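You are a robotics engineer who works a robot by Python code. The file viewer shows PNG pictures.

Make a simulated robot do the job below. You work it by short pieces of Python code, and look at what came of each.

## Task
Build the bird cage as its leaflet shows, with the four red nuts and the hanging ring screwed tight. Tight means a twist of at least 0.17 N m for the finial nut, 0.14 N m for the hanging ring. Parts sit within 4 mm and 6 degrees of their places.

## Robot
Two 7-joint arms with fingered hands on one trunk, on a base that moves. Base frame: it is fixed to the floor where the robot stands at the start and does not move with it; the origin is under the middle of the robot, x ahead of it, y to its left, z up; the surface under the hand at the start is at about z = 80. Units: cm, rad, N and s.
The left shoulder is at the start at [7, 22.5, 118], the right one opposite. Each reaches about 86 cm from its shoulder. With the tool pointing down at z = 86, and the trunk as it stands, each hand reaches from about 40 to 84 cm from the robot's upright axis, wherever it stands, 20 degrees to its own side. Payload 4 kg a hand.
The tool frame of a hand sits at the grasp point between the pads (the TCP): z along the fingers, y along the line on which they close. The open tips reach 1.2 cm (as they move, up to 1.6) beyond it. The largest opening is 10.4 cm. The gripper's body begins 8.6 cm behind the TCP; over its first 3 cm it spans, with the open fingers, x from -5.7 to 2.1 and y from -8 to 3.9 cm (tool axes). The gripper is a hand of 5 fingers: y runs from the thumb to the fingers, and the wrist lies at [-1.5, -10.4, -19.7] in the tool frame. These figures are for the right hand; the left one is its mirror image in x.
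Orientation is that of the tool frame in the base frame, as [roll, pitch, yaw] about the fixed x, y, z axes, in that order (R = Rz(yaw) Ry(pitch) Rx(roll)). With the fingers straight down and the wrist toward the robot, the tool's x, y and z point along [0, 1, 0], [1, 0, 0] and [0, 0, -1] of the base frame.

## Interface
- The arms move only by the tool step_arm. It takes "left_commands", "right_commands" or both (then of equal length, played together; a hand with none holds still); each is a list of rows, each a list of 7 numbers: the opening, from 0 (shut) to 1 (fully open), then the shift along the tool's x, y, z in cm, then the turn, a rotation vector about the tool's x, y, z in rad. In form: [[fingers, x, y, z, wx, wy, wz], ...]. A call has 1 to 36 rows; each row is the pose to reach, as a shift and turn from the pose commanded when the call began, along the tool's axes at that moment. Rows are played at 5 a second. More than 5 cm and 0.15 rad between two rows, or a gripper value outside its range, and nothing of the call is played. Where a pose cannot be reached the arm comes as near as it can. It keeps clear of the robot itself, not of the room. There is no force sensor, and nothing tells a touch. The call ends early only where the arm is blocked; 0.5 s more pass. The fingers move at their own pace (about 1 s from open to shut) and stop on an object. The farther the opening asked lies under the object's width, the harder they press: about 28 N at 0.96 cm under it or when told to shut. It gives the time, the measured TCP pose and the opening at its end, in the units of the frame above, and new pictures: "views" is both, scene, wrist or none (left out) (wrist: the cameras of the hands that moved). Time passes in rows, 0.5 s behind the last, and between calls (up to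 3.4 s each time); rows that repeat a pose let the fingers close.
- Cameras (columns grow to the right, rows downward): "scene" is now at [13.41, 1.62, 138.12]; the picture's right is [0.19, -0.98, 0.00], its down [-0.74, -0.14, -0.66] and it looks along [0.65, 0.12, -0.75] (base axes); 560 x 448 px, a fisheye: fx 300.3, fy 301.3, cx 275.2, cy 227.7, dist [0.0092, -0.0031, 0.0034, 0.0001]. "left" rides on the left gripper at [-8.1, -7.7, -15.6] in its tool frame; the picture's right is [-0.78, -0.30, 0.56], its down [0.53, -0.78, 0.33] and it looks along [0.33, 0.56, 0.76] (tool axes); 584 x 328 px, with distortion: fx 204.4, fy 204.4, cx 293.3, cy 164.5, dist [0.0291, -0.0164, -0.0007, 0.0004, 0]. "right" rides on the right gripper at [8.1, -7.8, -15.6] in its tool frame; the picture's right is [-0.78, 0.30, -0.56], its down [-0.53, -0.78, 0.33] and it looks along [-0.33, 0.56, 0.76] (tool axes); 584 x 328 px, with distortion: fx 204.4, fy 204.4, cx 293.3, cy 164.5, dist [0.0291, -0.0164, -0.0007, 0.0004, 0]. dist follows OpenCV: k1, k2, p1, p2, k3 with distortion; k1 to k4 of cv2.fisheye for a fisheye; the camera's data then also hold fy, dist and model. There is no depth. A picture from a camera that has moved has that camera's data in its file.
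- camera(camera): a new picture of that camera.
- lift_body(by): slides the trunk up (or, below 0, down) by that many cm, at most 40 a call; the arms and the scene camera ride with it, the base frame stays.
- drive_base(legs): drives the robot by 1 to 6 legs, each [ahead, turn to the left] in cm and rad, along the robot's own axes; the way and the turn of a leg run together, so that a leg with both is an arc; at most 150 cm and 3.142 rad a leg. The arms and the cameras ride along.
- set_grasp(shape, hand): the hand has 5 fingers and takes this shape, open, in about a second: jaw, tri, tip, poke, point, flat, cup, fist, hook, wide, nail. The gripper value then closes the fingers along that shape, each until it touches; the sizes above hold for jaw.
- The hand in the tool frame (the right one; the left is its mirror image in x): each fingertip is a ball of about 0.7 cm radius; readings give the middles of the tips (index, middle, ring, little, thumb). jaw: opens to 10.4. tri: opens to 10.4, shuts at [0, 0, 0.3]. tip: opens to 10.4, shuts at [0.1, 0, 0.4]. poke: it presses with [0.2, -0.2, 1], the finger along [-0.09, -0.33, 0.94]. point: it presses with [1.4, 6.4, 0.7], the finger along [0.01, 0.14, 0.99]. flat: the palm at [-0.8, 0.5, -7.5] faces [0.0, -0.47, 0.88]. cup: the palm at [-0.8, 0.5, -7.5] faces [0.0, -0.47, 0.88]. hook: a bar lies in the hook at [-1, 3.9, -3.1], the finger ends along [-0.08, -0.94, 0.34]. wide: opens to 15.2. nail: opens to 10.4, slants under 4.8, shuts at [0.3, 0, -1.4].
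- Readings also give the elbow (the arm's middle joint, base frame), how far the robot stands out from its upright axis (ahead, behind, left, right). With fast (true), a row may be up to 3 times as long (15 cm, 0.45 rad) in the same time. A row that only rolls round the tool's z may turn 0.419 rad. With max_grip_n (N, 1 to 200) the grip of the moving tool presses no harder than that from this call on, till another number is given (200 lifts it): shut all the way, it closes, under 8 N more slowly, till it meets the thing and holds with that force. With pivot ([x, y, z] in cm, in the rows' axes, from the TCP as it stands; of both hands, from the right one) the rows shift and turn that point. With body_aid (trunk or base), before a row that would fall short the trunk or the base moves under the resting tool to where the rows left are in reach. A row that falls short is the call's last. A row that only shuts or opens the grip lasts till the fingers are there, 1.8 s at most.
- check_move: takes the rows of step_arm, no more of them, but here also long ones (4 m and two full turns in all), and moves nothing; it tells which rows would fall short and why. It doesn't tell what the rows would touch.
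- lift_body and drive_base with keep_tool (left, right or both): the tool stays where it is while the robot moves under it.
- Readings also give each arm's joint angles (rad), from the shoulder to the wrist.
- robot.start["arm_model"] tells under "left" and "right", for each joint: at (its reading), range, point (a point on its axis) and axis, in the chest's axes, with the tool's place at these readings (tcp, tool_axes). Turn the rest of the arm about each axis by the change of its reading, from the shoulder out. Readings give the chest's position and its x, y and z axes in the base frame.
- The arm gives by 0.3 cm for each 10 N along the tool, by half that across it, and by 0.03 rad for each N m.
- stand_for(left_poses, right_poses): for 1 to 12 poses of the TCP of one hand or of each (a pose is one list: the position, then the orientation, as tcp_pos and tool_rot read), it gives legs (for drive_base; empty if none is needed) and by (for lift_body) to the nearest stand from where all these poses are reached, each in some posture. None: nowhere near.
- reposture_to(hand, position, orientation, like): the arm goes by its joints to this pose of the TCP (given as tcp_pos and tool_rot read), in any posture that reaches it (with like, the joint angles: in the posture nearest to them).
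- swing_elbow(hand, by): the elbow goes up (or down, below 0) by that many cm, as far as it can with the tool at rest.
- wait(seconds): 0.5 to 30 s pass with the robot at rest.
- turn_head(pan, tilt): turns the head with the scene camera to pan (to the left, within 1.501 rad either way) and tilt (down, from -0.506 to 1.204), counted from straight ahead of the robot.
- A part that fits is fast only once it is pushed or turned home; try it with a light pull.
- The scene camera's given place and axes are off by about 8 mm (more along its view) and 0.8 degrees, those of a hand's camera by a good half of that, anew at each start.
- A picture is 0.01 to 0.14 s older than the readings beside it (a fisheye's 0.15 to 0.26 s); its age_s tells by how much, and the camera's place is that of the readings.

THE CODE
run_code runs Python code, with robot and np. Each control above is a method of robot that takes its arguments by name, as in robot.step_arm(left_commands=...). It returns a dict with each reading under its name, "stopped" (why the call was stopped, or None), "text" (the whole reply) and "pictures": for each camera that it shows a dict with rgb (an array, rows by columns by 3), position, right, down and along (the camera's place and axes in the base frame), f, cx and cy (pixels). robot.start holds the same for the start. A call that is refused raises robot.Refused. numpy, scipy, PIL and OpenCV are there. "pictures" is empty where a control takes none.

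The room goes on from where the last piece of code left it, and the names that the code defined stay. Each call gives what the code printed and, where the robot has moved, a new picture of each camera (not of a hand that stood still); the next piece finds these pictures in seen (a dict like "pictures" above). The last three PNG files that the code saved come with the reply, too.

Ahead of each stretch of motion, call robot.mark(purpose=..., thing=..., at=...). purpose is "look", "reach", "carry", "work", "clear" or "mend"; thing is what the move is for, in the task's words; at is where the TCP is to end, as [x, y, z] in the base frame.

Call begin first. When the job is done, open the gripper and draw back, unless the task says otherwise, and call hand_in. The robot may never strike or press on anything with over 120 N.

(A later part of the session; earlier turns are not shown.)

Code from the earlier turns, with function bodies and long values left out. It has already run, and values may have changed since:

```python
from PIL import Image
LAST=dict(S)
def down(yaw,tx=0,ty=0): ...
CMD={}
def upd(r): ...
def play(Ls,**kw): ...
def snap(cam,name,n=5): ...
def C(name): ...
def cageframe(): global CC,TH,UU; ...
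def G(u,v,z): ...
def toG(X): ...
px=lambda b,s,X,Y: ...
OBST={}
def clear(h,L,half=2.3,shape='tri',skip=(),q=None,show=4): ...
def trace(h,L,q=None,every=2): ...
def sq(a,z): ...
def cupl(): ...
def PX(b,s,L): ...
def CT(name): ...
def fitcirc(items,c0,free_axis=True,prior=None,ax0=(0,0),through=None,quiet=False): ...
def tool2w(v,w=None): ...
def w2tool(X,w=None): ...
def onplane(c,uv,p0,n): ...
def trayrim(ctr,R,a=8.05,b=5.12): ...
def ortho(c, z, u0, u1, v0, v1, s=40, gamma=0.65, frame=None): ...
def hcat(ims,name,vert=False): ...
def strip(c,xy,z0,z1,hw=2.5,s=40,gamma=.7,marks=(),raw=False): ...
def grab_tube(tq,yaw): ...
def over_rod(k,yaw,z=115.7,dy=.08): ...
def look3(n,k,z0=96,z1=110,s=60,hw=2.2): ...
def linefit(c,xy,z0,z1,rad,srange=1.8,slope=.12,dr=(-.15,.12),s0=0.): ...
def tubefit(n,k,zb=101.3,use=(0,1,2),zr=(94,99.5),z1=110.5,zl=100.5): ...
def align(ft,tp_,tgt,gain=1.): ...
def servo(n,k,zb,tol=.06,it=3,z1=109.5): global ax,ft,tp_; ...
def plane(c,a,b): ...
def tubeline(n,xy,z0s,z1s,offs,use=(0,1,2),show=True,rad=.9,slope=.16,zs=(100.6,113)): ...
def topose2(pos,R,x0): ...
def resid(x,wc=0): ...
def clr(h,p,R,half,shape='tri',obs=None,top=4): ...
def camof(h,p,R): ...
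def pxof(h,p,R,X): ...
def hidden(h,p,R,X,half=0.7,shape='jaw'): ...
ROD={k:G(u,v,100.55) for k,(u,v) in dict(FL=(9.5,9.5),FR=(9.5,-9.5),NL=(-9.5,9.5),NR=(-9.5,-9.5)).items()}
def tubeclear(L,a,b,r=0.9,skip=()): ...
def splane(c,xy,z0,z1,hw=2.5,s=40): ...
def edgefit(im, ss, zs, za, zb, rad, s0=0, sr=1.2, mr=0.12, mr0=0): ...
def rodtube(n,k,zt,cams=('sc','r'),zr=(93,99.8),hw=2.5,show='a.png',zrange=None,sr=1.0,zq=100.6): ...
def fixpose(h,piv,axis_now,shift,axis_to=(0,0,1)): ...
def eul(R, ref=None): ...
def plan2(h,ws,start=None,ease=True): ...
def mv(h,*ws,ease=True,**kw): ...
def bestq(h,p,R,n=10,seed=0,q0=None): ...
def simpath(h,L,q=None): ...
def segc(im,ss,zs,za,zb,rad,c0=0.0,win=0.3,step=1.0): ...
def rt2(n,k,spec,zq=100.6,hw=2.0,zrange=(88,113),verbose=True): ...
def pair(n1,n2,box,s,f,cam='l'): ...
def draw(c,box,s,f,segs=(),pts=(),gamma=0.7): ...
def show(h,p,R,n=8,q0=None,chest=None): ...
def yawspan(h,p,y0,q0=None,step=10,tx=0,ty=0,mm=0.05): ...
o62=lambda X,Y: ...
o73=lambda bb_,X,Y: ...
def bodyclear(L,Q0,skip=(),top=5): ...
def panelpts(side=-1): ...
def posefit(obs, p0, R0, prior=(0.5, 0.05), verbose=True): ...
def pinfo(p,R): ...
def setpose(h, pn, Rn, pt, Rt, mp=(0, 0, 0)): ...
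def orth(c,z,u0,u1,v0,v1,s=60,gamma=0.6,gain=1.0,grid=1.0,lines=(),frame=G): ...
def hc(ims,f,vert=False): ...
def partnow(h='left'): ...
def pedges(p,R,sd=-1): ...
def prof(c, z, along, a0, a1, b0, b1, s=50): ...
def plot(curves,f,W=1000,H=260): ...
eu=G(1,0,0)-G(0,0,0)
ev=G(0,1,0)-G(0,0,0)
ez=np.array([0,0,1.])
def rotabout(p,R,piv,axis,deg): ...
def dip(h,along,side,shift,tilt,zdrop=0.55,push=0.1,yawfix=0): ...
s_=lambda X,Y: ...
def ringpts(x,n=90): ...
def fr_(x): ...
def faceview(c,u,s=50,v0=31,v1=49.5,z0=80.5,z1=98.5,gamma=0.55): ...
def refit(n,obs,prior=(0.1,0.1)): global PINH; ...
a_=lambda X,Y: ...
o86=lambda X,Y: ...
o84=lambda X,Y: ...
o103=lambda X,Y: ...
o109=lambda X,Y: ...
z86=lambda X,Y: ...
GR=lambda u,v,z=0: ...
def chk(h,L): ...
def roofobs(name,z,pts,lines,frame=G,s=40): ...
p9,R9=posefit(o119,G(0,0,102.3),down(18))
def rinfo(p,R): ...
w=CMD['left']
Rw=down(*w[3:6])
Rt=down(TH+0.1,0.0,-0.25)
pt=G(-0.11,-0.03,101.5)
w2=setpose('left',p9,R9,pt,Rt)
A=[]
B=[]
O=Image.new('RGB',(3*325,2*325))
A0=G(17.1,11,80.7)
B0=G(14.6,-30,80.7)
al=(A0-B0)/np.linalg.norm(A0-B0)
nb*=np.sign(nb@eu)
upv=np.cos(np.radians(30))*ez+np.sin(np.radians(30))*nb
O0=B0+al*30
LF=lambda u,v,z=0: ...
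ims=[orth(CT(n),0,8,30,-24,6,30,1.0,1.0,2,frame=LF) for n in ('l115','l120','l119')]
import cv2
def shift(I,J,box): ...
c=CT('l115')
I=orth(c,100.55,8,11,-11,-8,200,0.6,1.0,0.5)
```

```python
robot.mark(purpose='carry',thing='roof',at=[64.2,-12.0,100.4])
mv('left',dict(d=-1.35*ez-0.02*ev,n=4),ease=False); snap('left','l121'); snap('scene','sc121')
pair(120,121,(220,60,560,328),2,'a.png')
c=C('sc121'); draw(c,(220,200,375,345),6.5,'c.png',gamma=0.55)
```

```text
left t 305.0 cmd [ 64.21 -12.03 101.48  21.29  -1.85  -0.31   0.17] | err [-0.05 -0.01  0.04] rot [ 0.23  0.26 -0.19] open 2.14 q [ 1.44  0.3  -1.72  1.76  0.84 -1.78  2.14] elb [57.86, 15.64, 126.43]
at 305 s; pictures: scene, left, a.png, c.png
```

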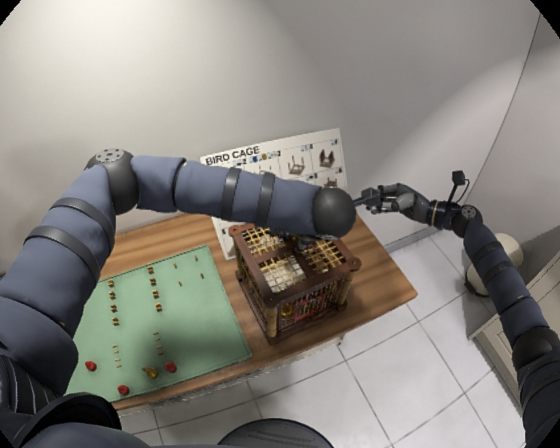

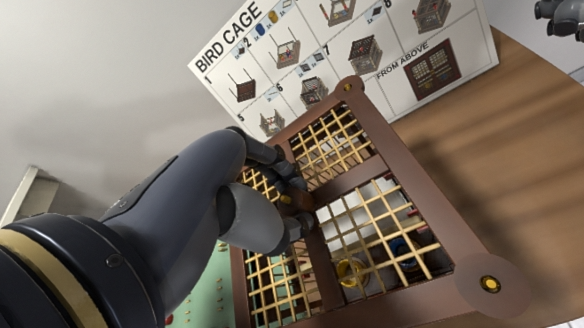

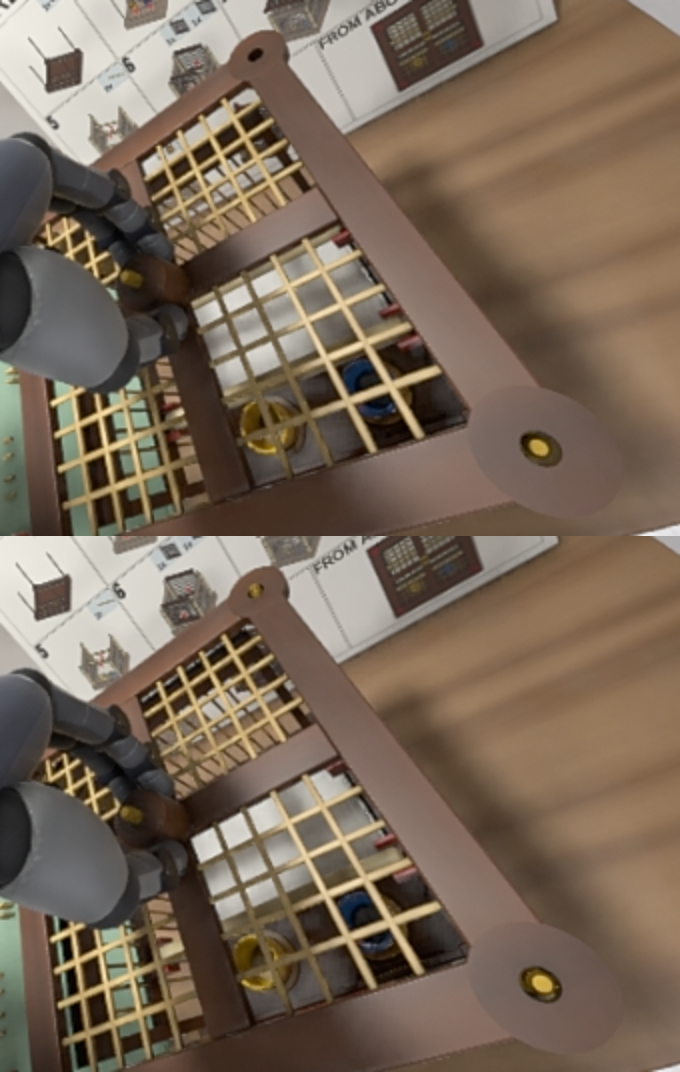

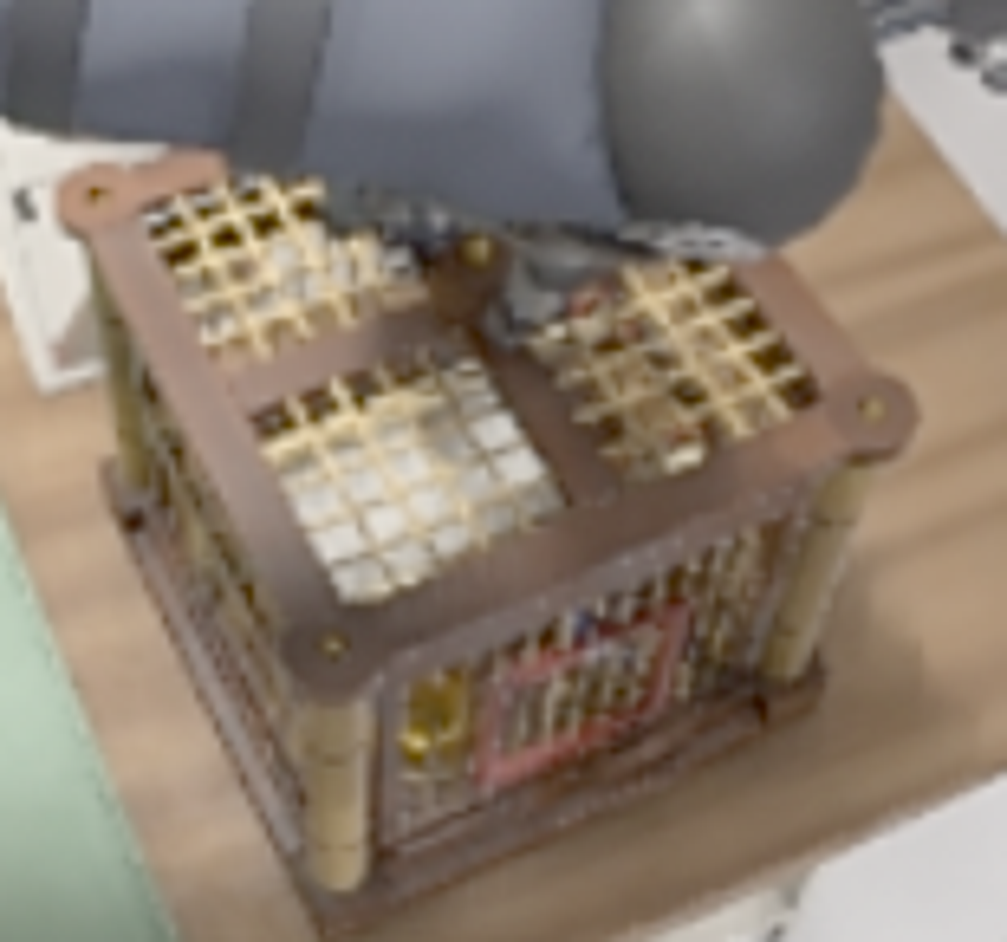

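```python
mv('left',dict(d=-1.15*ez,n=3),ease=False); snap('left','l122'); snap('scene','sc122'); snap('right','r122')
pair(121,122,(220,60,560,328),2,'a.png')
c=C('sc122'); draw(c,(220,200,375,345),6.5,'c.png',gamma=0.55); draw(C('r122'),(200,170,340,328),6,'b.png',gamma=0.6)
```

```text
left t 306.0 cmd [ 64.21 -12.03 100.33  21.29  -1.85  -0.31   0.17] | err [0.16 0.03 0.39] rot [ 0.15 -0.02 -0.08] open 2.14 q [ 1.42  0.3  -1.74  1.75  0.82 -1.77  2.15] elb [57.8, 15.61, 125.99]
at 306 s; pictures: scene, left, a.png, c.png, b.png
```

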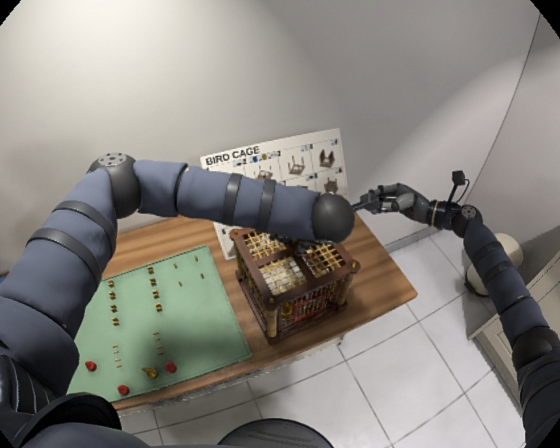

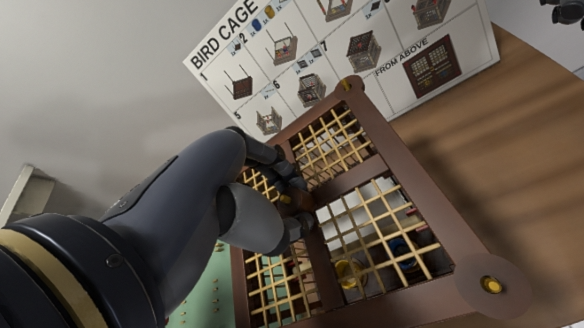

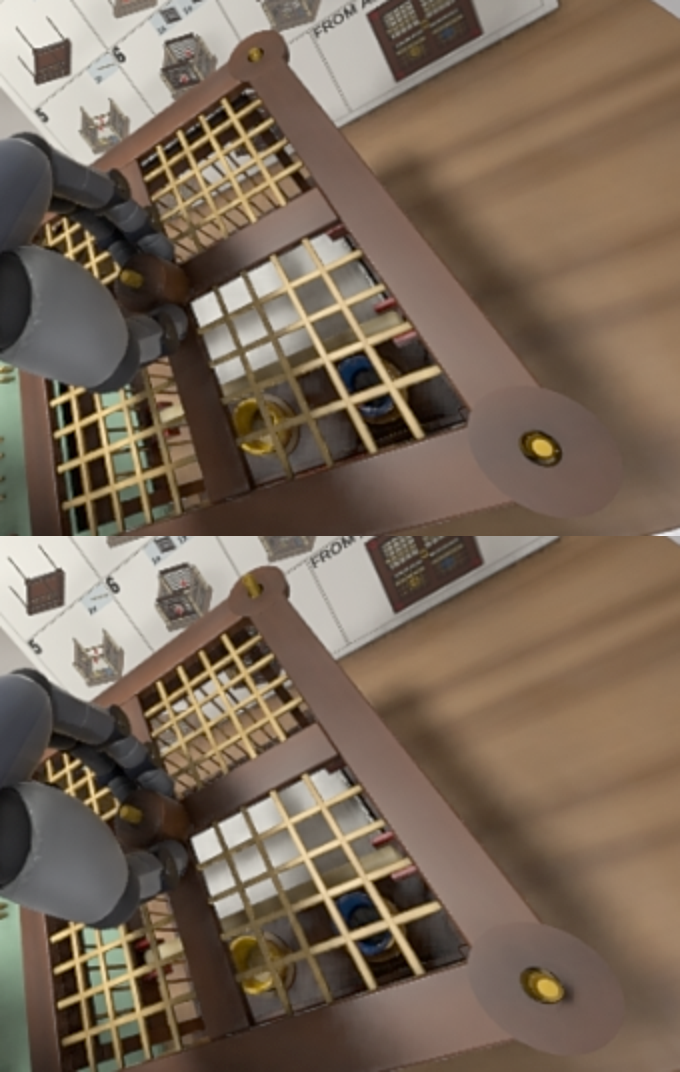

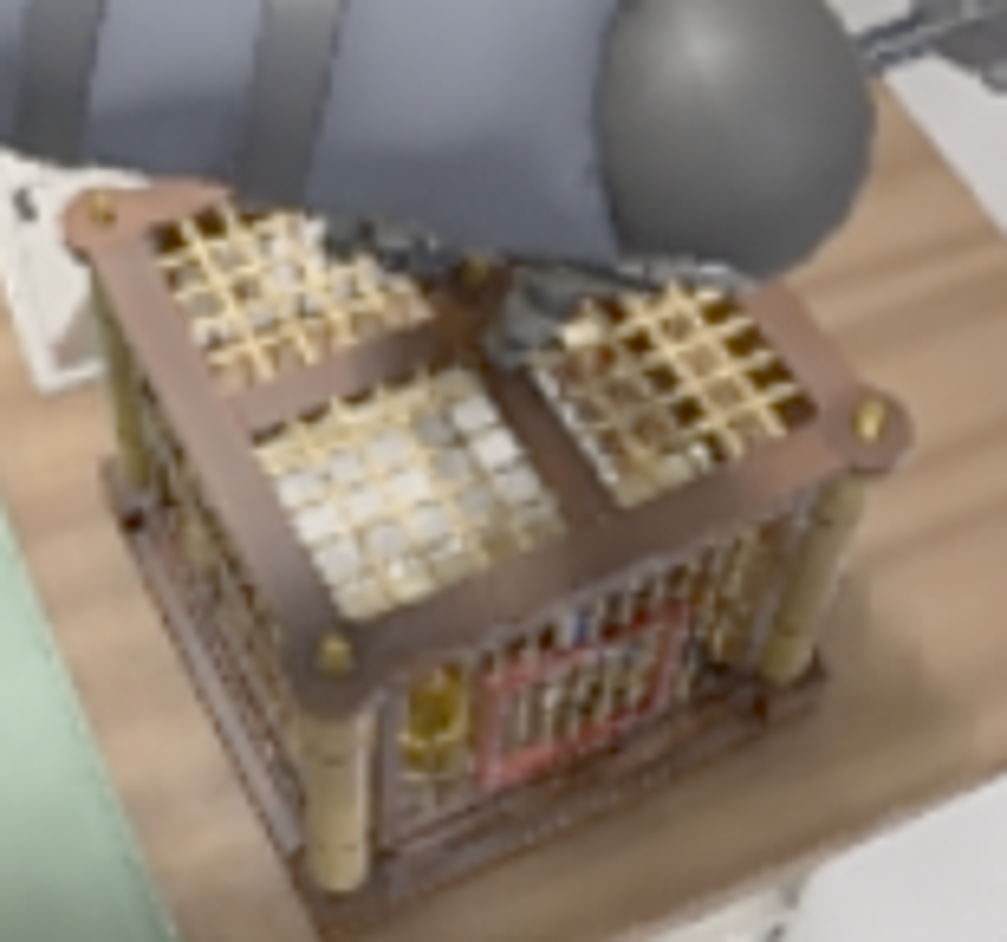

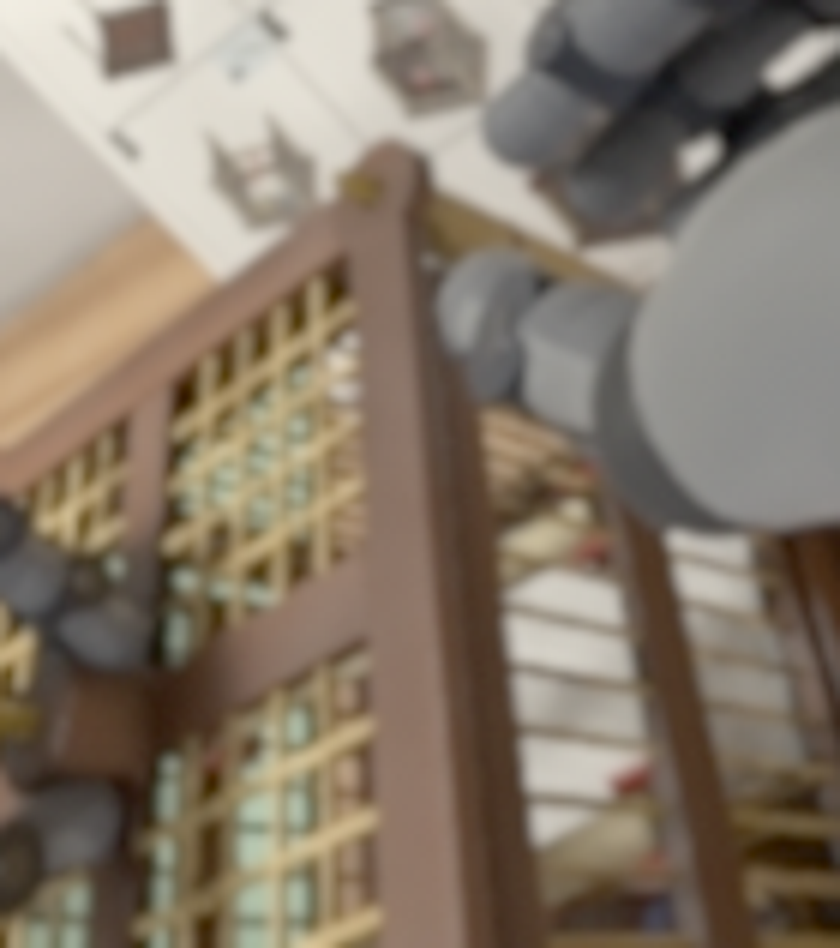

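```python
print({k:(np.round(v[0],1).tolist(),np.round(v[1],1).tolist(),v[2]) for k,v in OBST.items() if k[0] in 'nr' })
for i,vv in enumerate(np.linspace(-10,10,9)): OBST['roof_%d'%i]=(G(-10.3,vv,98.6),G(10.3,vv,98.6),0.65)
OBST['boss']=(G(0,0,99),G(0,0,101),1.35)
N4=np.array([45.46,18.8,81.9])
L0=plan2('left',[dict(z=100.5,n=1),dict(o=0.36,n=3),dict(z=105.5,n=2)],ease=False)
L1=plan2('left',[dict(p=G(-1,14,105.5),tx=-2,ty=0,yaw=19,v=4),dict(p=G(-5,28,98),v=4,o=0.42),dict(p=N4+[0,0,9],v=4),dict(p=N4+[0,0,4.5],v=3)],start=L0[-1])
L=L0+L1+plan2('left',[dict(p=N4)],start=L1[-1]); print(toG(N4),len(L)); chk('left',L); clear('left',L[5:],half=2.9,skip=('n4',)); trace('left',L,every=3)
```

```text
{'rodFL': ([70.3, 0.4, 83.4], [70.3, 0.5, 100.5], 0.35), 'rodFR': ([76.6, -17.5, 83.4], [76.6, -17.4, 100.4], 0.35), 'rodNL': ([52.4, -5.9, 83.4], [52.3, -5.9, 100.6], 0.35), 'rodNR': ([58.7, -23.8, 83.4], [58.7, -23.8, 100.5], 0.35), 'railu1': ([76.8, -17.9, 83.1], [70.2, 0.9, 83.1], 0.5), 'railv1': ([51.8, -6.0, 83.1], [70.7, 0.7, 83.1], 0.5), 'railu-1': ([58.7, -24.4, 83.1], [52.1, -5.5, 83.1], 0.5), 'railv-1': ([58.2, -24.1, 83.1], [77.1, -17.4, 83.1], 0.5), 'n1': ([43.4, 49.0, 81.5], [43.4, 49.0, 83.7], 1.1), 'n2': ([45.2, 41.3, 81.5], [45.2, 41.3, 83.7], 1.1), 'n3': ([39.5, 30.9, 81.5], [39.5, 30.9, 83.7], 1.1), 'n4': ([45.4, 18.9, 81.5], [45.4, 18.9, 83.7], 1.1), 'ring_0': ([44.0, 25.0, 84.1], [44.0, 24.8, 84.8], 0.28), 'ring_1': ([44.0, 24.8, 84.8], [44.0, 24.3, 85.4], 0.28), 'ring_2': ([44.0, 24.3, 85.4], [44.0, 23.6, 85.6], 0.28), 'ring_3': ([44.0, 23.6, 85.6], [44.0, 22.8, 85.4], 0.28), 'ring_4': ([44.0, 22.8, 85.4], [43.9, 22.3, 84.8], 0.28), 'ring_5': ([43.9, 22.3, 84.8], [43.9, 22.1, 84.1], 0.28), 'ring_6': ([43.9, 22.1, 84.1], [43.9, 22.3, 83.4], 0.28), 'ring_7': ([43.9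, 22.3, 83.4], [44.0, 22.8, 82.8], 0.28), 'ring_8': ([44.0, 22.8, 82.8], [44.0, 23.6, 82.6], 0.28), 'ring_9': ([44.0, 23.6, 82.6], [44.0, 24.3, 82.8], 0.28), 'ring_10': ([44.0, 24.3, 82.8], [44.0, 24.8, 83.4], 0.28), 'ring_11': ([44.0, 24.8, 83.4], [44.0, 25.0, 84.1], 0.28), 'ring_b': ([44.0, 23.6, 81.0], [44.0, 23.6, 81.6], 1.2)}
[-7.72 35.11 81.9 ] 20
left hand would fall short: row 13, 14, 15, 16, 17, 18 (row 13: joint 4 at its end (1 is at the shoulder); short by 4.0 cm and 0.0 rad; another posture of the arm reaches the last pose; with body_aid the robot looks for a place from which the rows are in reach)
left fingertips at the last pose, as now bent (base frame): [[47.4, 18.6, 81.7], [47.0, 20.3, 81.7], [44.1, 21.1, 88.5], [43.6, 22.2, 89.1], [43.9, 18.4, 81.6]]
ik err 3.71 margin 0.01 q [ 0.49  1.12 -1.79  2.25 -0.23 -1.54  2.3 ] elbow [ 40.68  42.87 116.62] [('ring', 0.6, 14, (4.0, 1.0, -5.0)), ('boss', 2.9, 0, (1.0, 3.0, 0.0)), ('roof', 5.1, 2, (0.0, -3.0, 0.0)), ('rodNL', 6.3, 3, (0.0, -3.0, 0.0))]
0 [ 64.21 -12.03 100.5   21.29] [ 1.42  0.3  -1.75  1.75  0.83 -1.76  2.15] 0.0 [ 57.73  15.57 126.06]
3 [ 64.21 -12.03 100.5   21.29] [ 1.44  0.3  -1.77  1.75  0.84 -1.75  2.17] 0.0 [ 57.81  15.43 126.65]
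6 [ 62.73  -8.4  105.5   20.66] [ 1.57  0.41 -1.77  1.94  0.95 -1.79  2.2 ] 0.0 [ 58.15  18.98 130.83]
9 [ 58.01   2.07 104.57  19.09] [ 1.61  0.7  -1.89  2.33  0.88 -1.79  2.29] 0.0 [ 56.31  28.51 131.5 ]
12 [52.03 10.7  99.45 19.  ] [ 1.41  0.96 -2.04  2.5   0.51 -1.82  2.33] 2.3 [ 51.9   36.5  126.99]
15 [46.55 17.52 92.12 19.  ] [ 0.95  1.2  -2.06  2.5  -0.02 -1.71  2.28] 2.2 [ 44.2   43.12 122.44]
18 [45.46 18.8  84.15 19.  ] [ 0.58  1.15 -1.86  2.32 -0.2  -1.58  2.3 ] 0.0 [ 41.45  43.15 118.03]
19 [45.46 18.8  81.9  19.  ] [ 0.5   1.12 -1.8   2.25 -0.22 -1.54  2.3 ] 0.0 [ 40.74  42.85 116.64]
at 306 s; pictures: scene
```

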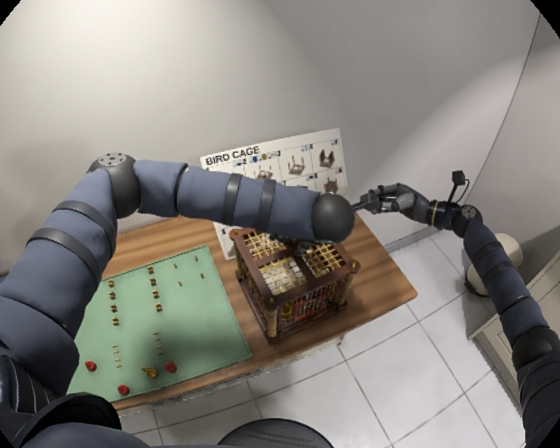

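```python
for yw in (35,45,60):
    L1=plan2('left',[dict(p=G(0,14,105.5),tx=-2,ty=0,yaw=(21+yw)/2,v=4),dict(p=G(-3,27,99),v=4,o=0.40,yaw=yw),dict(p=N4+[0.5,0,9],v=4),dict(p=N4+[0,0,4.5],v=3)],start=L0[-1])
    L=L0+L1+plan2('left',[dict(p=N4)],start=L1[-1]); print(yw,len(L)); chk('left',L); clear('left',L[5:],half=2.9,skip=('n4',))
```

```text
35 20
left hand would fall short: row 14, 15, 16 (row 14: joint 4 at its end (1 is at the shoulder); short by 2.0 cm and 0.0 rad; another posture of the arm reaches the last pose; with body_aid the robot looks for a place from which the rows are in reach)
left fingertips at the last pose, as now bent (base frame): [[47.4, 19.2, 81.7], [46.6, 20.7, 81.7], [43.5, 20.6, 88.5], [42.7, 21.5, 89.1], [44.1, 17.9, 81.6]]
ik err 1.07 margin 0.01 q [ 0.53  1.03 -1.77  2.23 -0.04 -1.72  2.49] elbow [ 41.91  40.88 114.77] [('ring', 0.4, 14, (5.0, 3.0, -4.0)), ('boss', 2.9, 0, (1.0, 3.0, 0.0)), ('roof', 5.0, 3, (0.0, -3.0, 0.0)), ('pL', 6.3, 3, (0.0, -3.0, 0.0))]
45 20
every row is in reach
left fingertips at the last pose, as now bent (base frame): [[47.3, 19.5, 81.7], [46.3, 20.8, 81.7], [43.3, 20.2, 88.5], [42.3, 21.0, 89.1], [44.3, 17.7, 81.6]]
ik err 0.0 margin 0.02 q [ 0.56  0.98 -1.76  2.21  0.1  -1.8   2.63] elbow [ 42.84  39.61 114.01] [('ring', -0.1, 14, (5.0, 3.0, -4.0)), ('boss', 2.9, 0, (1.0, 3.0, 0.0)), ('roof', 5.0, 3, (0.0, -3.0, 0.0)), ('pL', 6.2, 3, (0.0, -3.0, 0.0))]
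60 20
every row is in reach
left fingertips at the last pose, as now bent (base frame): [[47.1, 19.9, 81.7], [45.7, 21.0, 81.7], [43.0, 19.6, 88.5], [41.9, 20.1, 89.1], [44.6, 17.4, 81.6]]
ik err 0.03 margin 0.01 q [ 0.59  0.93 -1.72  2.16  0.31 -1.88  2.84] elbow [ 43.86  38.1  113.23] [('ring', 0.1, 14, (3.0, 3.0, -4.0)), ('boss', 2.9, 0, (1.0, 3.0, 0.0)), ('roof', 5.0, 3, (0.0, -3.0, 0.0)), ('pL', 6.1, 3, (0.0, -3.0, 0.0))]
at 306 s; pictures: scene
```

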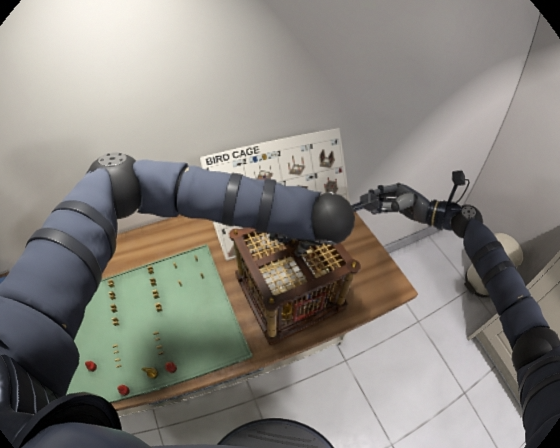

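```python
NUT={'n1':(43.4,48.95),'n2':(45.2,41.3),'n3':(39.5,30.9),'n4':(45.46,18.8)}
for k,xy in NUT.items():
    ob={a:b for a,b in OBST.items() if a[0] in 'nr' and a!=k and not a.startswith('ro') and not a.startswith('ra')}
    out=[]
    for yw in range(-180,121,20):
        p=np.r_[xy,81.9]; R=down(yw,-2,0); cl=clr('left',p,R,2.9,obs=ob,top=1)[0]
        o=bestq('left',p,R,4,q0=np.array([0.8,1.1,-1.7,2.0,0.2,-1.2,1.0+np.radians(yw)]))
        out.append('%d:%.1f%s/%s'%(yw,cl[0],cl[1][:2],'%.2f'%max(m for m,q in o) if o else '-'))
    print(k,' '.join(out))
```

```text
n1 -180:3.4n2/- -160:2.7n2/0.03 -140:1.8n2/0.10 -120:2.1n2/0.85 -100:2.3n2/0.93 -80:2.3n2/0.97 -60:2.3n2/0.96 -40:2.8n2/0.86 -20:3.8n2/- 0:5.0n2/- 20:6.1n2/0.02 40:5.0n2/0.09 60:3.4n2/0.11 80:2.0n2/0.09 100:1.3n2/0.04 120:1.7n2/-
n2 -180:5.0n1/0.18 -160:5.4n3/0.28 -140:5.0n1/0.35 -120:3.4n1/0.76 -100:2.0n1/0.99 -80:1.3n1/0.95 -60:1.7n1/0.92 -40:3.0n1/0.83 -20:3.8n1/0.09 0:3.4n1/0.26 20:2.7n1/0.32 40:1.8n1/0.30 60:2.1n1/0.25 80:2.3n1/0.16 100:2.3n1/0.05 120:2.3n1/-
n3 -180:3.8ri/0.57 -160:3.2ri/0.64 -140:2.8ri/0.68 -120:1.7ri/0.51 -100:1.9ri/0.68 -80:2.7ri/0.64 -60:2.5ri/0.57 -40:2.4ri/0.49 -20:2.9ri/0.42 0:4.0ri/0.34 20:5.2ri/0.29 40:6.1n2/0.26 60:5.6ri/0.26 80:4.1ri/0.23 100:2.5ri/0.06 120:1.4ri/-
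n4 -180:2.1ri/0.62 -160:3.1ri/0.73 -140:2.7ri/0.71 -120:1.7ri/0.66 -100:0.6ri/0.59 -80:-0.7ri/0.34 -60:-0.6ri/0.43 -40:0.5ri/0.36 -20:1.8ri/0.30 0:1.0ri/0.27 20:0.6ri/0.27 40:0.1ri/0.29 60:0.1ri/0.13 80:0.1ri/- 100:-1.0ri/- 120:-0.8ri/-
at 306 s; pictures: none, as the robot has not moved
```

```python
N2=np.array([45.2,41.3,81.9])
L1=plan2('left',[dict(p=G(2,14,105.5),tx=-2,ty=0,yaw=20,v=4.2),dict(p=G(6,29,99.5),v=4.2,o=0.40),dict(p=G(3,47,91),v=4.2),dict(p=N2+[0,0,4.5],v=3)],start=L0[-1])
L=L0+L1+plan2('left',[dict(p=N2)],start=L1[-1]); print(len(L)); chk('left',L); clear('left',L[5:],half=2.9,skip=('n2',)); trace('left',L,every=3)
```

```text
24
every row is in reach
left fingertips at the last pose, as now bent (base frame): [[47.1, 41.1, 81.7], [46.8, 42.8, 81.7], [43.8, 43.5, 88.5], [43.3, 44.6, 89.1], [43.6, 40.8, 81.6]]
ik err 0.0 margin 0.09 q [ 0.56  1.62 -2.03  2.01 -0.58 -0.91  2.67] elbow [ 34.35  49.29 130.53] [('n1', 2.7, 18, (5.0, 3.0, -4.0)), ('boss', 2.9, 0, (1.0, 3.0, 0.0)), ('roof', 5.1, 2, (0.0, -3.0, 0.0)), ('rodFL', 5.9, 3, (-1.0, 3.0, 0.0))]
0 [ 64.21 -12.03 100.5   21.29] [ 1.42  0.3  -1.75  1.75  0.83 -1.76  2.15] 0.0 [ 57.73  15.57 126.06]
3 [ 64.21 -12.03 100.5   21.29] [ 1.44  0.3  -1.77  1.75  0.84 -1.75  2.17] 0.0 [ 57.81  15.43 126.65]
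6 [ 63.48  -7.93 105.5   20.91] [ 1.58  0.42 -1.77  1.93  0.95 -1.78  2.18] 0.0 [ 58.12  19.55 130.87]
9 [ 61.54   4.22 104.55  20.03] [ 1.61  0.8  -1.88  2.27  0.84 -1.72  2.16] 0.0 [ 55.02  31.65 131.38]
12 [ 60.39  15.79 100.15  20.  ] [ 1.45  1.23 -1.92  2.39  0.54 -1.54  1.98] 0.0 [ 46.28  42.85 128.86]
15 [55.78 26.02 95.03 20.  ] [ 1.14  1.59 -1.91  2.41  0.22 -1.23  1.94] 0.0 [ 35.69  48.86 130.04]
18 [50.38 35.02 90.14 20.  ] [ 0.86  1.78 -1.97  2.3  -0.16 -0.93  2.17] 0.0 [ 30.82  50.   133.76]
21 [45.2 41.3 86.4 20. ] [ 0.69  1.79 -2.08  2.14 -0.55 -0.84  2.54] 0.0 [ 30.93  49.9  134.62]
23 [45.2 41.3 81.9 20. ] [ 0.56  1.62 -2.04  2.01 -0.58 -0.9   2.67] 0.0 [ 34.33  49.29 130.53]
at 306 s; pictures: scene
```

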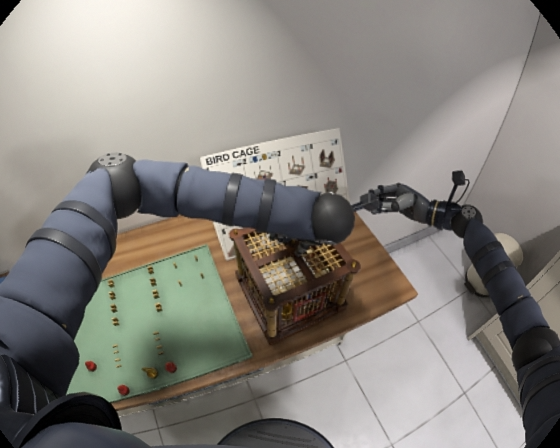

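```python
robot.mark(purpose='clear',thing='roof',at=[64.2,-12.0,105.5])
play({'left':L0}); snap('left','l123')
robot.mark(purpose='reach',thing='red nut',at=[45.2,41.3,81.9])
play({'left':L1}); snap('left','l124'); snap('scene','sc124')
c=CT('l123'); I=orth(c,99.2,-12,12,-12,12,40,0.7,1.1,1.0); I.save('b.png')
c=CT('l124'); draw(c,(285,170,365,250),11,'a.png',pts=[((45.2,41.3,80.85),'b'),((45.2,41.3,84.65),'t')],gamma=0.7)
c=C('sc124'); draw(c,(220,200,375,345),6.5,'c.png',gamma=0.55)
```

```text
left t 308.3 cmd [ 64.21 -12.03 105.5   21.29  -1.85  -0.31   0.36] | err [-0.02  0.05  0.09] rot [ 0.06  0.07 -0.08] open 3.86 q [ 1.55  0.31 -1.71  1.8   0.95 -1.81  2.13] elb [58.38, 15.91, 129.54]
left t 312.1 cmd [45.2 41.3 86.4 20.  -2.   0.   0.4] | err [-0.09  0.1   0.12] rot [ 0.04 -0.27 -0.05] open 4.22 q [ 0.91  1.87 -2.24  2.16 -0.52 -0.78  2.44] elb [27.96, 50.44, 134.05]
at 312 s; pictures: scene, left, b.png, a.png, c.png
```

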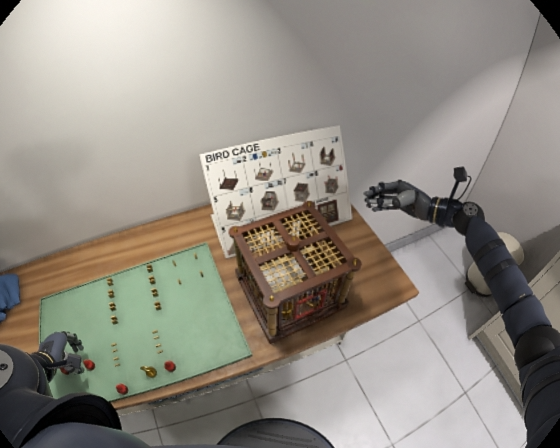

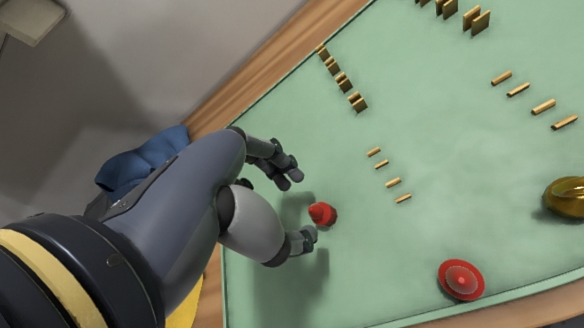

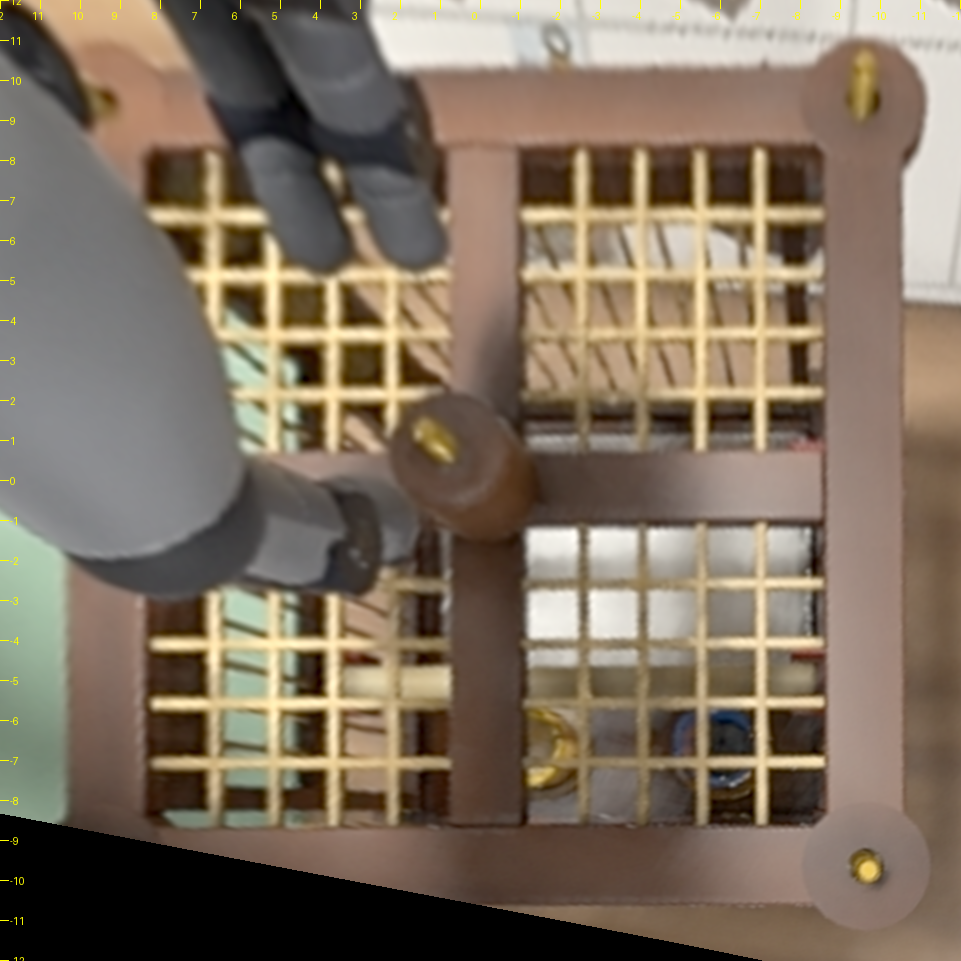

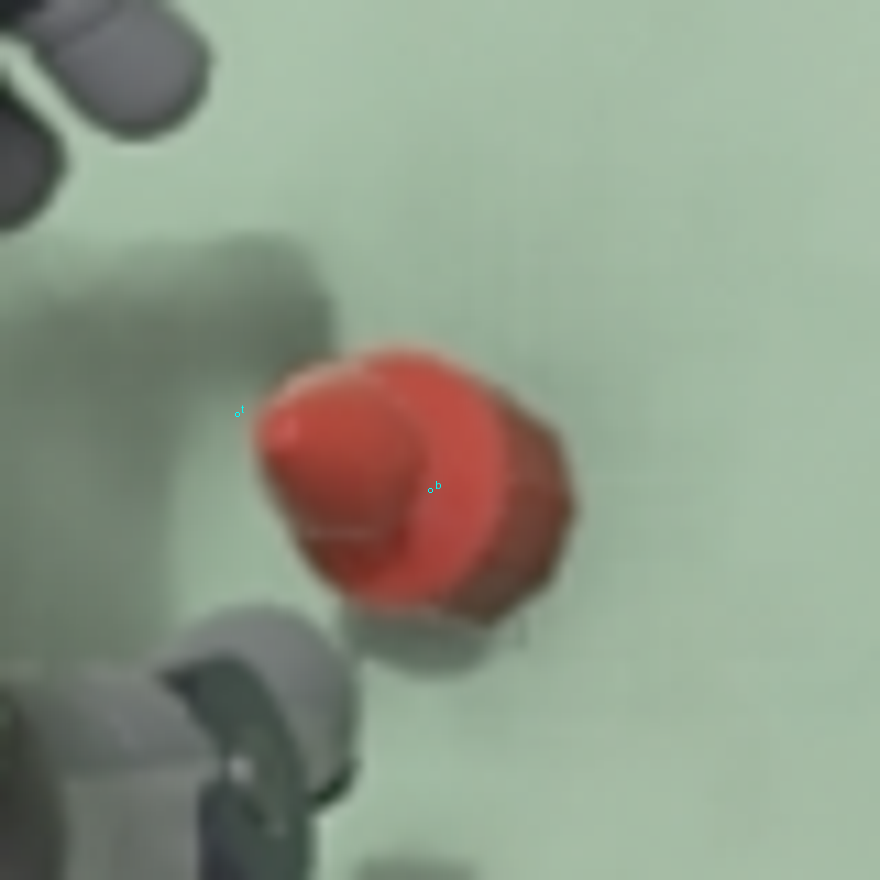

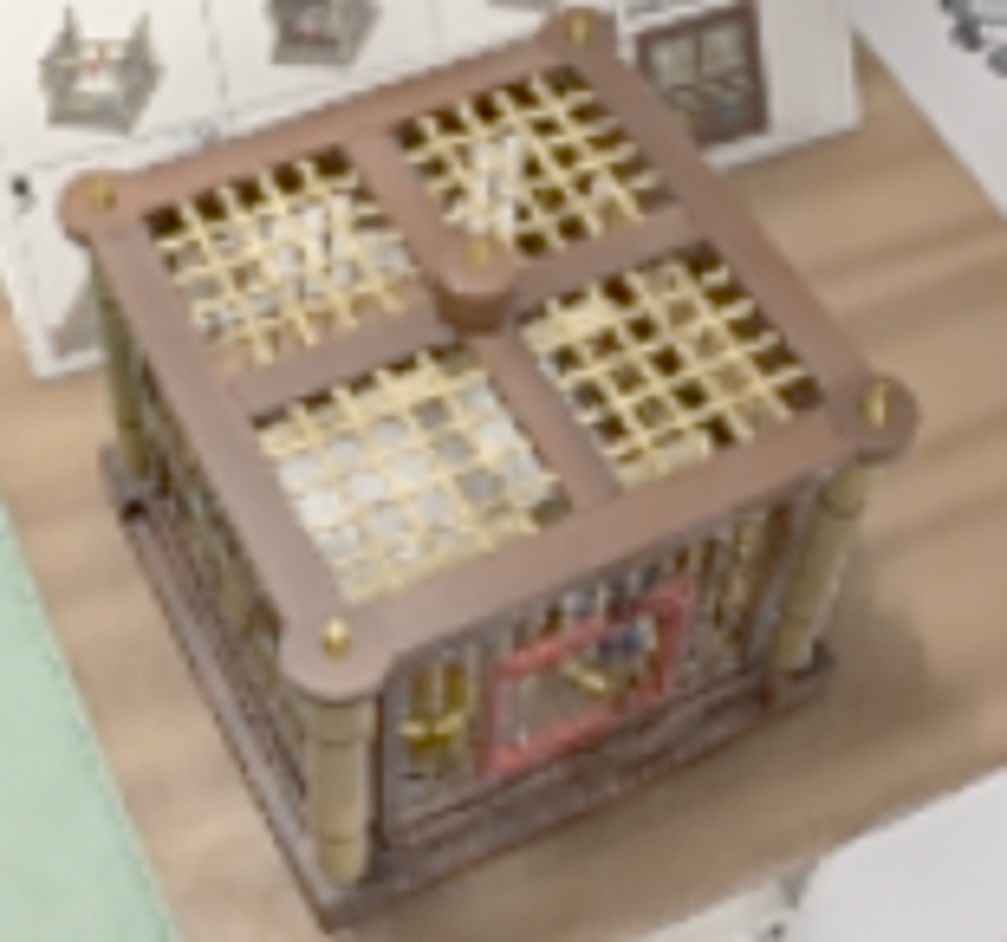

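```python
c=CT('l124')
def WF(x0,y0,yaw=0):
    a=np.radians(yaw); return lambda u,v,z=0: np.array([x0+u*np.cos(a)-v*np.sin(a),y0+u*np.sin(a)+v*np.cos(a),z])
ims=[orth(c,z,-2,2,-2,2,110,0.7,1.1,0.5,frame=WF(45.2,41.3)) for z in (80.9,82.3)]; hc(ims,'a.png')
ims=[orth(c,z,-2,2,-2,2,110,0.7,1.1,0.5,frame=WF(39.5,30.9)) for z in (80.9,82.3)]; hc(ims,'b.png'); print(c['position'])
draw(c,(524,160,584,240),11,'c.png')
```

```text
[ 40.27  30.98 101.86]
at 312 s; pictures: a.png, b.png, c.png
```

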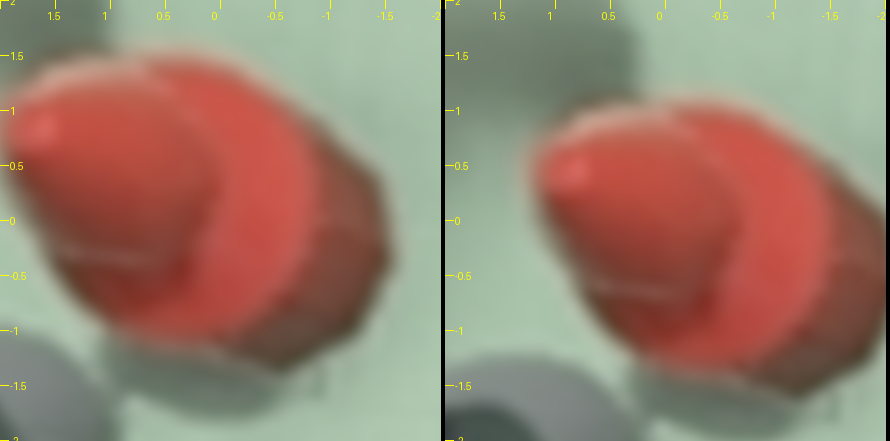

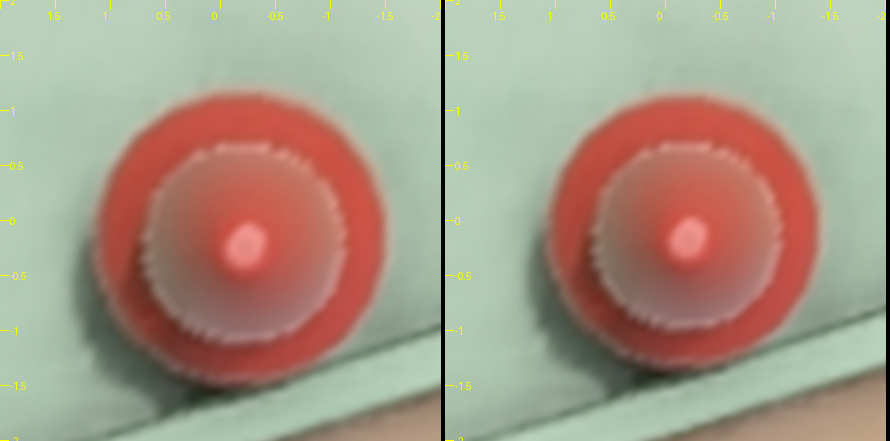

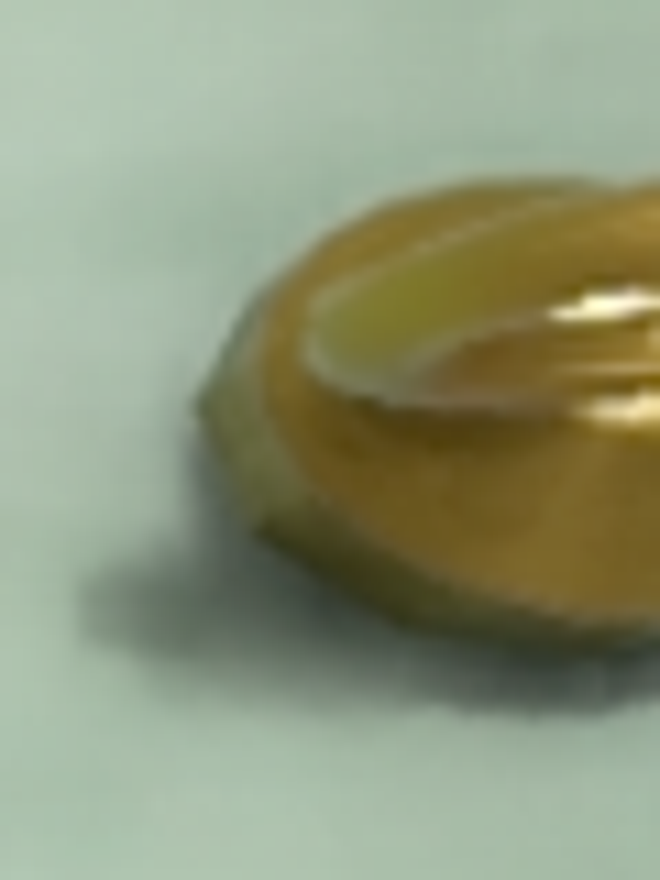

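```python
def circum():
    T=np.array(LAST['left_fingertips'])[[0,1,4]]; P=T[:,:2]; A=2*(P[1:]-P[0]); b=(P[1:]**2).sum(1)-(P[0]**2).sum(); c=np.linalg.solve(A,b)
    return c.round(2),round(float(np.linalg.norm(P[0]-c)),2),T.tolist()
robot.mark(purpose='reach',thing='red nut',at=[44.95,40.85,82.0])
mv('left',dict(p=[44.95,40.85,84],tx=-2.5,o=0.37,n=2),dict(z=82.0,n=2),dict(o=0.26,n=2),dict(o=0.155,n=4),ease=False,max_grip_n=10)
print(circum()); snap('left','l125'); c=CT('l125'); draw(c,(260,165,340,245),11,'a.png',gamma=0.7)
```

```text
left t 315.8 cmd [44.95 40.85 82.   20.   -2.5   0.    0.15] | err [-0.02  0.15  0.17] rot [-0.25 -0.33 -0.05] open 1.94 q [ 0.85  1.66 -2.31  2.05 -0.59 -0.91  2.63] elb [33.05, 49.42, 130.53]
(array([0.11, 0.17]), 1.68, [[-0.83, 1.56, 0.43], [0.9, 1.65, 0.42], [-0.11, -1.5, 0.29]])
at 316 s; pictures: scene, left, a.png
```

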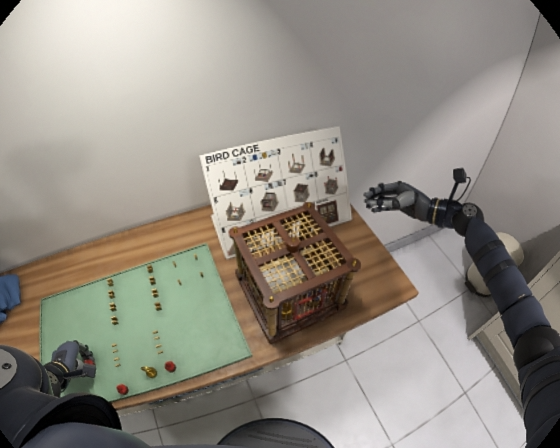

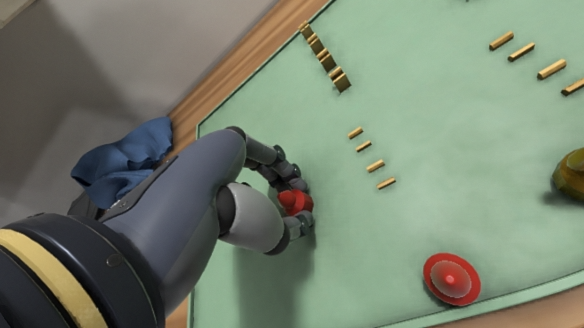

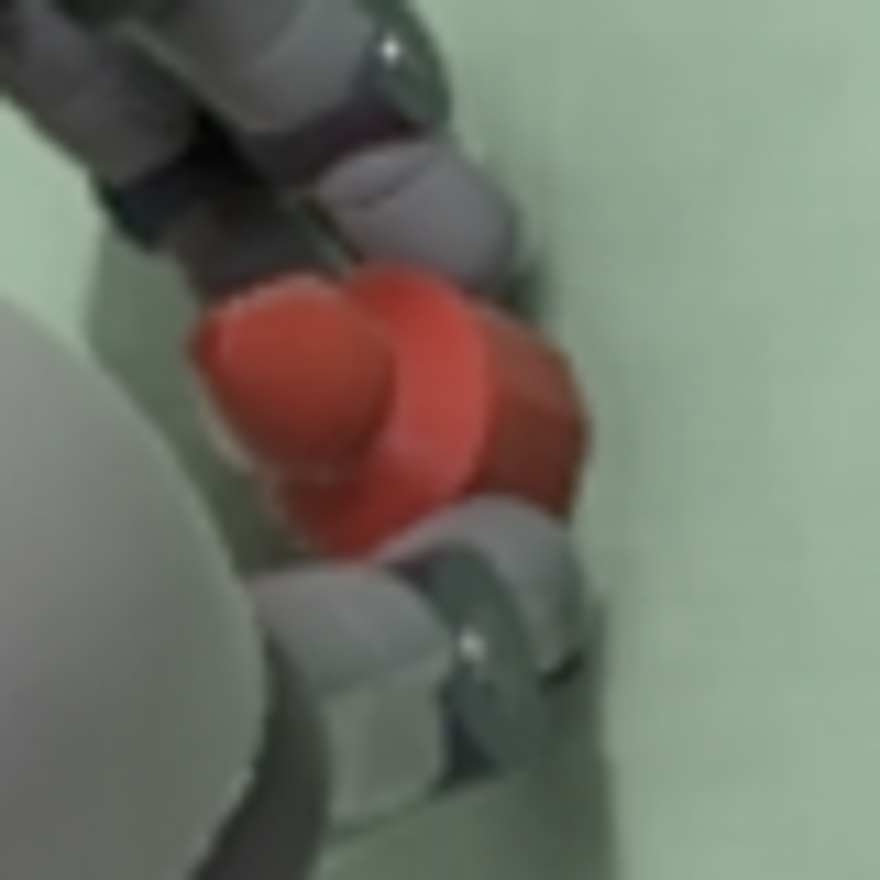

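```python
def nutsegs(p,ax=ez,kind='nut'):
    ax=np.array(ax,float); a=np.cross(ax,[1,0,0]); a/=np.linalg.norm(a); b=np.cross(ax,a); S=[]
    def cir(h,r,col):
        t=np.linspace(0,2*np.pi,25); P=[p+h*ax+r*(np.cos(x)*a+np.sin(x)*b) for x in t]
        return [(P[i],P[i+1],col) for i in range(0,24,2)]
    return cir(0,1.24,'cyan')+cir(NH,1.23,'yellow')+[(p,p+NT*ax,'white')]
NH=1.5;NT=3.6
def drawnut(c,p,f,ax=ez,box=(260,165,340,245),s=11,pts=()):
    return draw(c,box,s,f,nutsegs(p,ax),pts,gamma=0.7)
c=CT('l125'); a_=lambda X,Y:px((260,165),11,X,Y)
base=np.array([a_(*q) for q in ((560,350),(590,425),(580,490))]); top=np.array([a_(*q) for q in ((395,265),(455,292),(487,350),(491,410),(468,480),(400,535),(345,557),(290,528))])
pn,_=fitcirc([(c,base,0,1.23),(c,top,1.5,1.23)],np.array([45.04,40.98,80.85]),free_axis=False,prior=np.array([1,1,0.05]))
w=CMD['left']; Rw=down(*w[3:6]); print(Rw.T@(pn-w[:3])); drawnut(c,pn,'a.png')
FLr=G(9.4,9.43,100.55)
L=plan2('left',[dict(z=83.2,n=1),dict(z=86.5,n=1.3),dict(p=G(3.5,47,92),v=4.2),dict(p=G(8,29,101),v=4.2,yaw=45),dict(p=G(9.4,15,104.6),v=4,yaw=72),dict(p=FLr+[0,0,3.8],yaw=85,v=3)])
print(len(L)); Lx=L+plan2('left',[dict(d=[0,0,-3.5],n=1),dict(yaw=0,w=30),dict(yaw=-90,w=30),dict(yaw=-180,w=30)],start=L[-1],ease=False); print(len(Lx)); chk('left',Lx); clear('left',L,half=1.7,skip=('n2',)); trace('left',Lx,every=3)
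```

```text
fit [45.07 40.98 80.84] axis [  0.   0. 100.] rms 0.26274634884432735
[0.08 0.11 1.16]
16
26
every row is in reach
left fingertips at the last pose, as now bent (base frame): [[68.5, 1.2, 100.6], [68.4, -0.5, 100.6], [71.1, -2.0, 107.2], [71.2, -3.2, 107.7], [71.6, 0.5, 100.6]]
ik err 1.06 margin 0.01 q [ 1.6   0.37 -1.83  1.39  1.41 -1.98  2.78] elbow [ 58.18  17.85 130.87] [('rodFL', 2.8, 15, (0.0, -2.0, 0.0)), ('n1', 3.9, 0, (5.0, 3.0, -4.0)), ('roof', 3.9, 15, (0.0, -2.0, 0.0)), ('onFL', 4.7, 15, (0.0, -2.0, 0.0))]
0 [44.95 40.85 83.52 20.  ] [ 0.76  1.7  -2.2   2.09 -0.57 -0.9   2.59] 0.0 [ 32.38  49.87 131.61]
3 [49.16 36.65 89.75 20.  ] [ 0.68  1.81 -1.87  2.29 -0.26 -0.9   2.27] 0.0 [ 30.74  49.93 134.79]
6 [55.87 28.01 95.34 29.27] [ 0.78  1.61 -1.52  2.42  0.29 -1.32  2.04] 0.0 [ 35.59  48.99 129.98]
9 [ 61.88  18.74 100.52  44.62] [ 0.98  1.16 -1.32  2.29  0.63 -1.89  2.11] 0.0 [ 46.01  42.05 122.67]
12 [ 66.64   9.1  103.6   64.46] [ 1.46  0.74 -1.67  1.91  1.06 -2.    2.54] 0.5 [ 55.66  29.93 127.39]
15 [ 70.17   0.3  104.35  85.  ] [ 1.6   0.37 -1.83  1.39  1.41 -1.98  2.78] 0.0 [ 58.18  17.85 130.87]
18 [ 70.17   0.3  100.85  30.  ] [ 1.67  0.56 -2.03  1.84  0.96 -1.55  2.22] 0.0 [ 57.43  24.33 132.56]
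21 [ 70.17   0.3  100.85 -60.  ] [ 1.87  0.88 -2.31  1.82  1.46 -0.36  0.26] 0.0 [ 53.08  34.49 135.69]
24 [  70.17    0.3   100.85 -150.  ] [ 1.44  0.56 -1.67  1.01  2.22 -1.59 -1.92] 0.0 [ 57.29  24.09 126.35]
25 [  70.17    0.3   100.85 -180.  ] [ 1.44  0.38 -1.69  0.82  2.07 -1.88 -2.36] 0.0 [ 57.91  18.11 126.25]
at 316 s; pictures: scene, a.png
```

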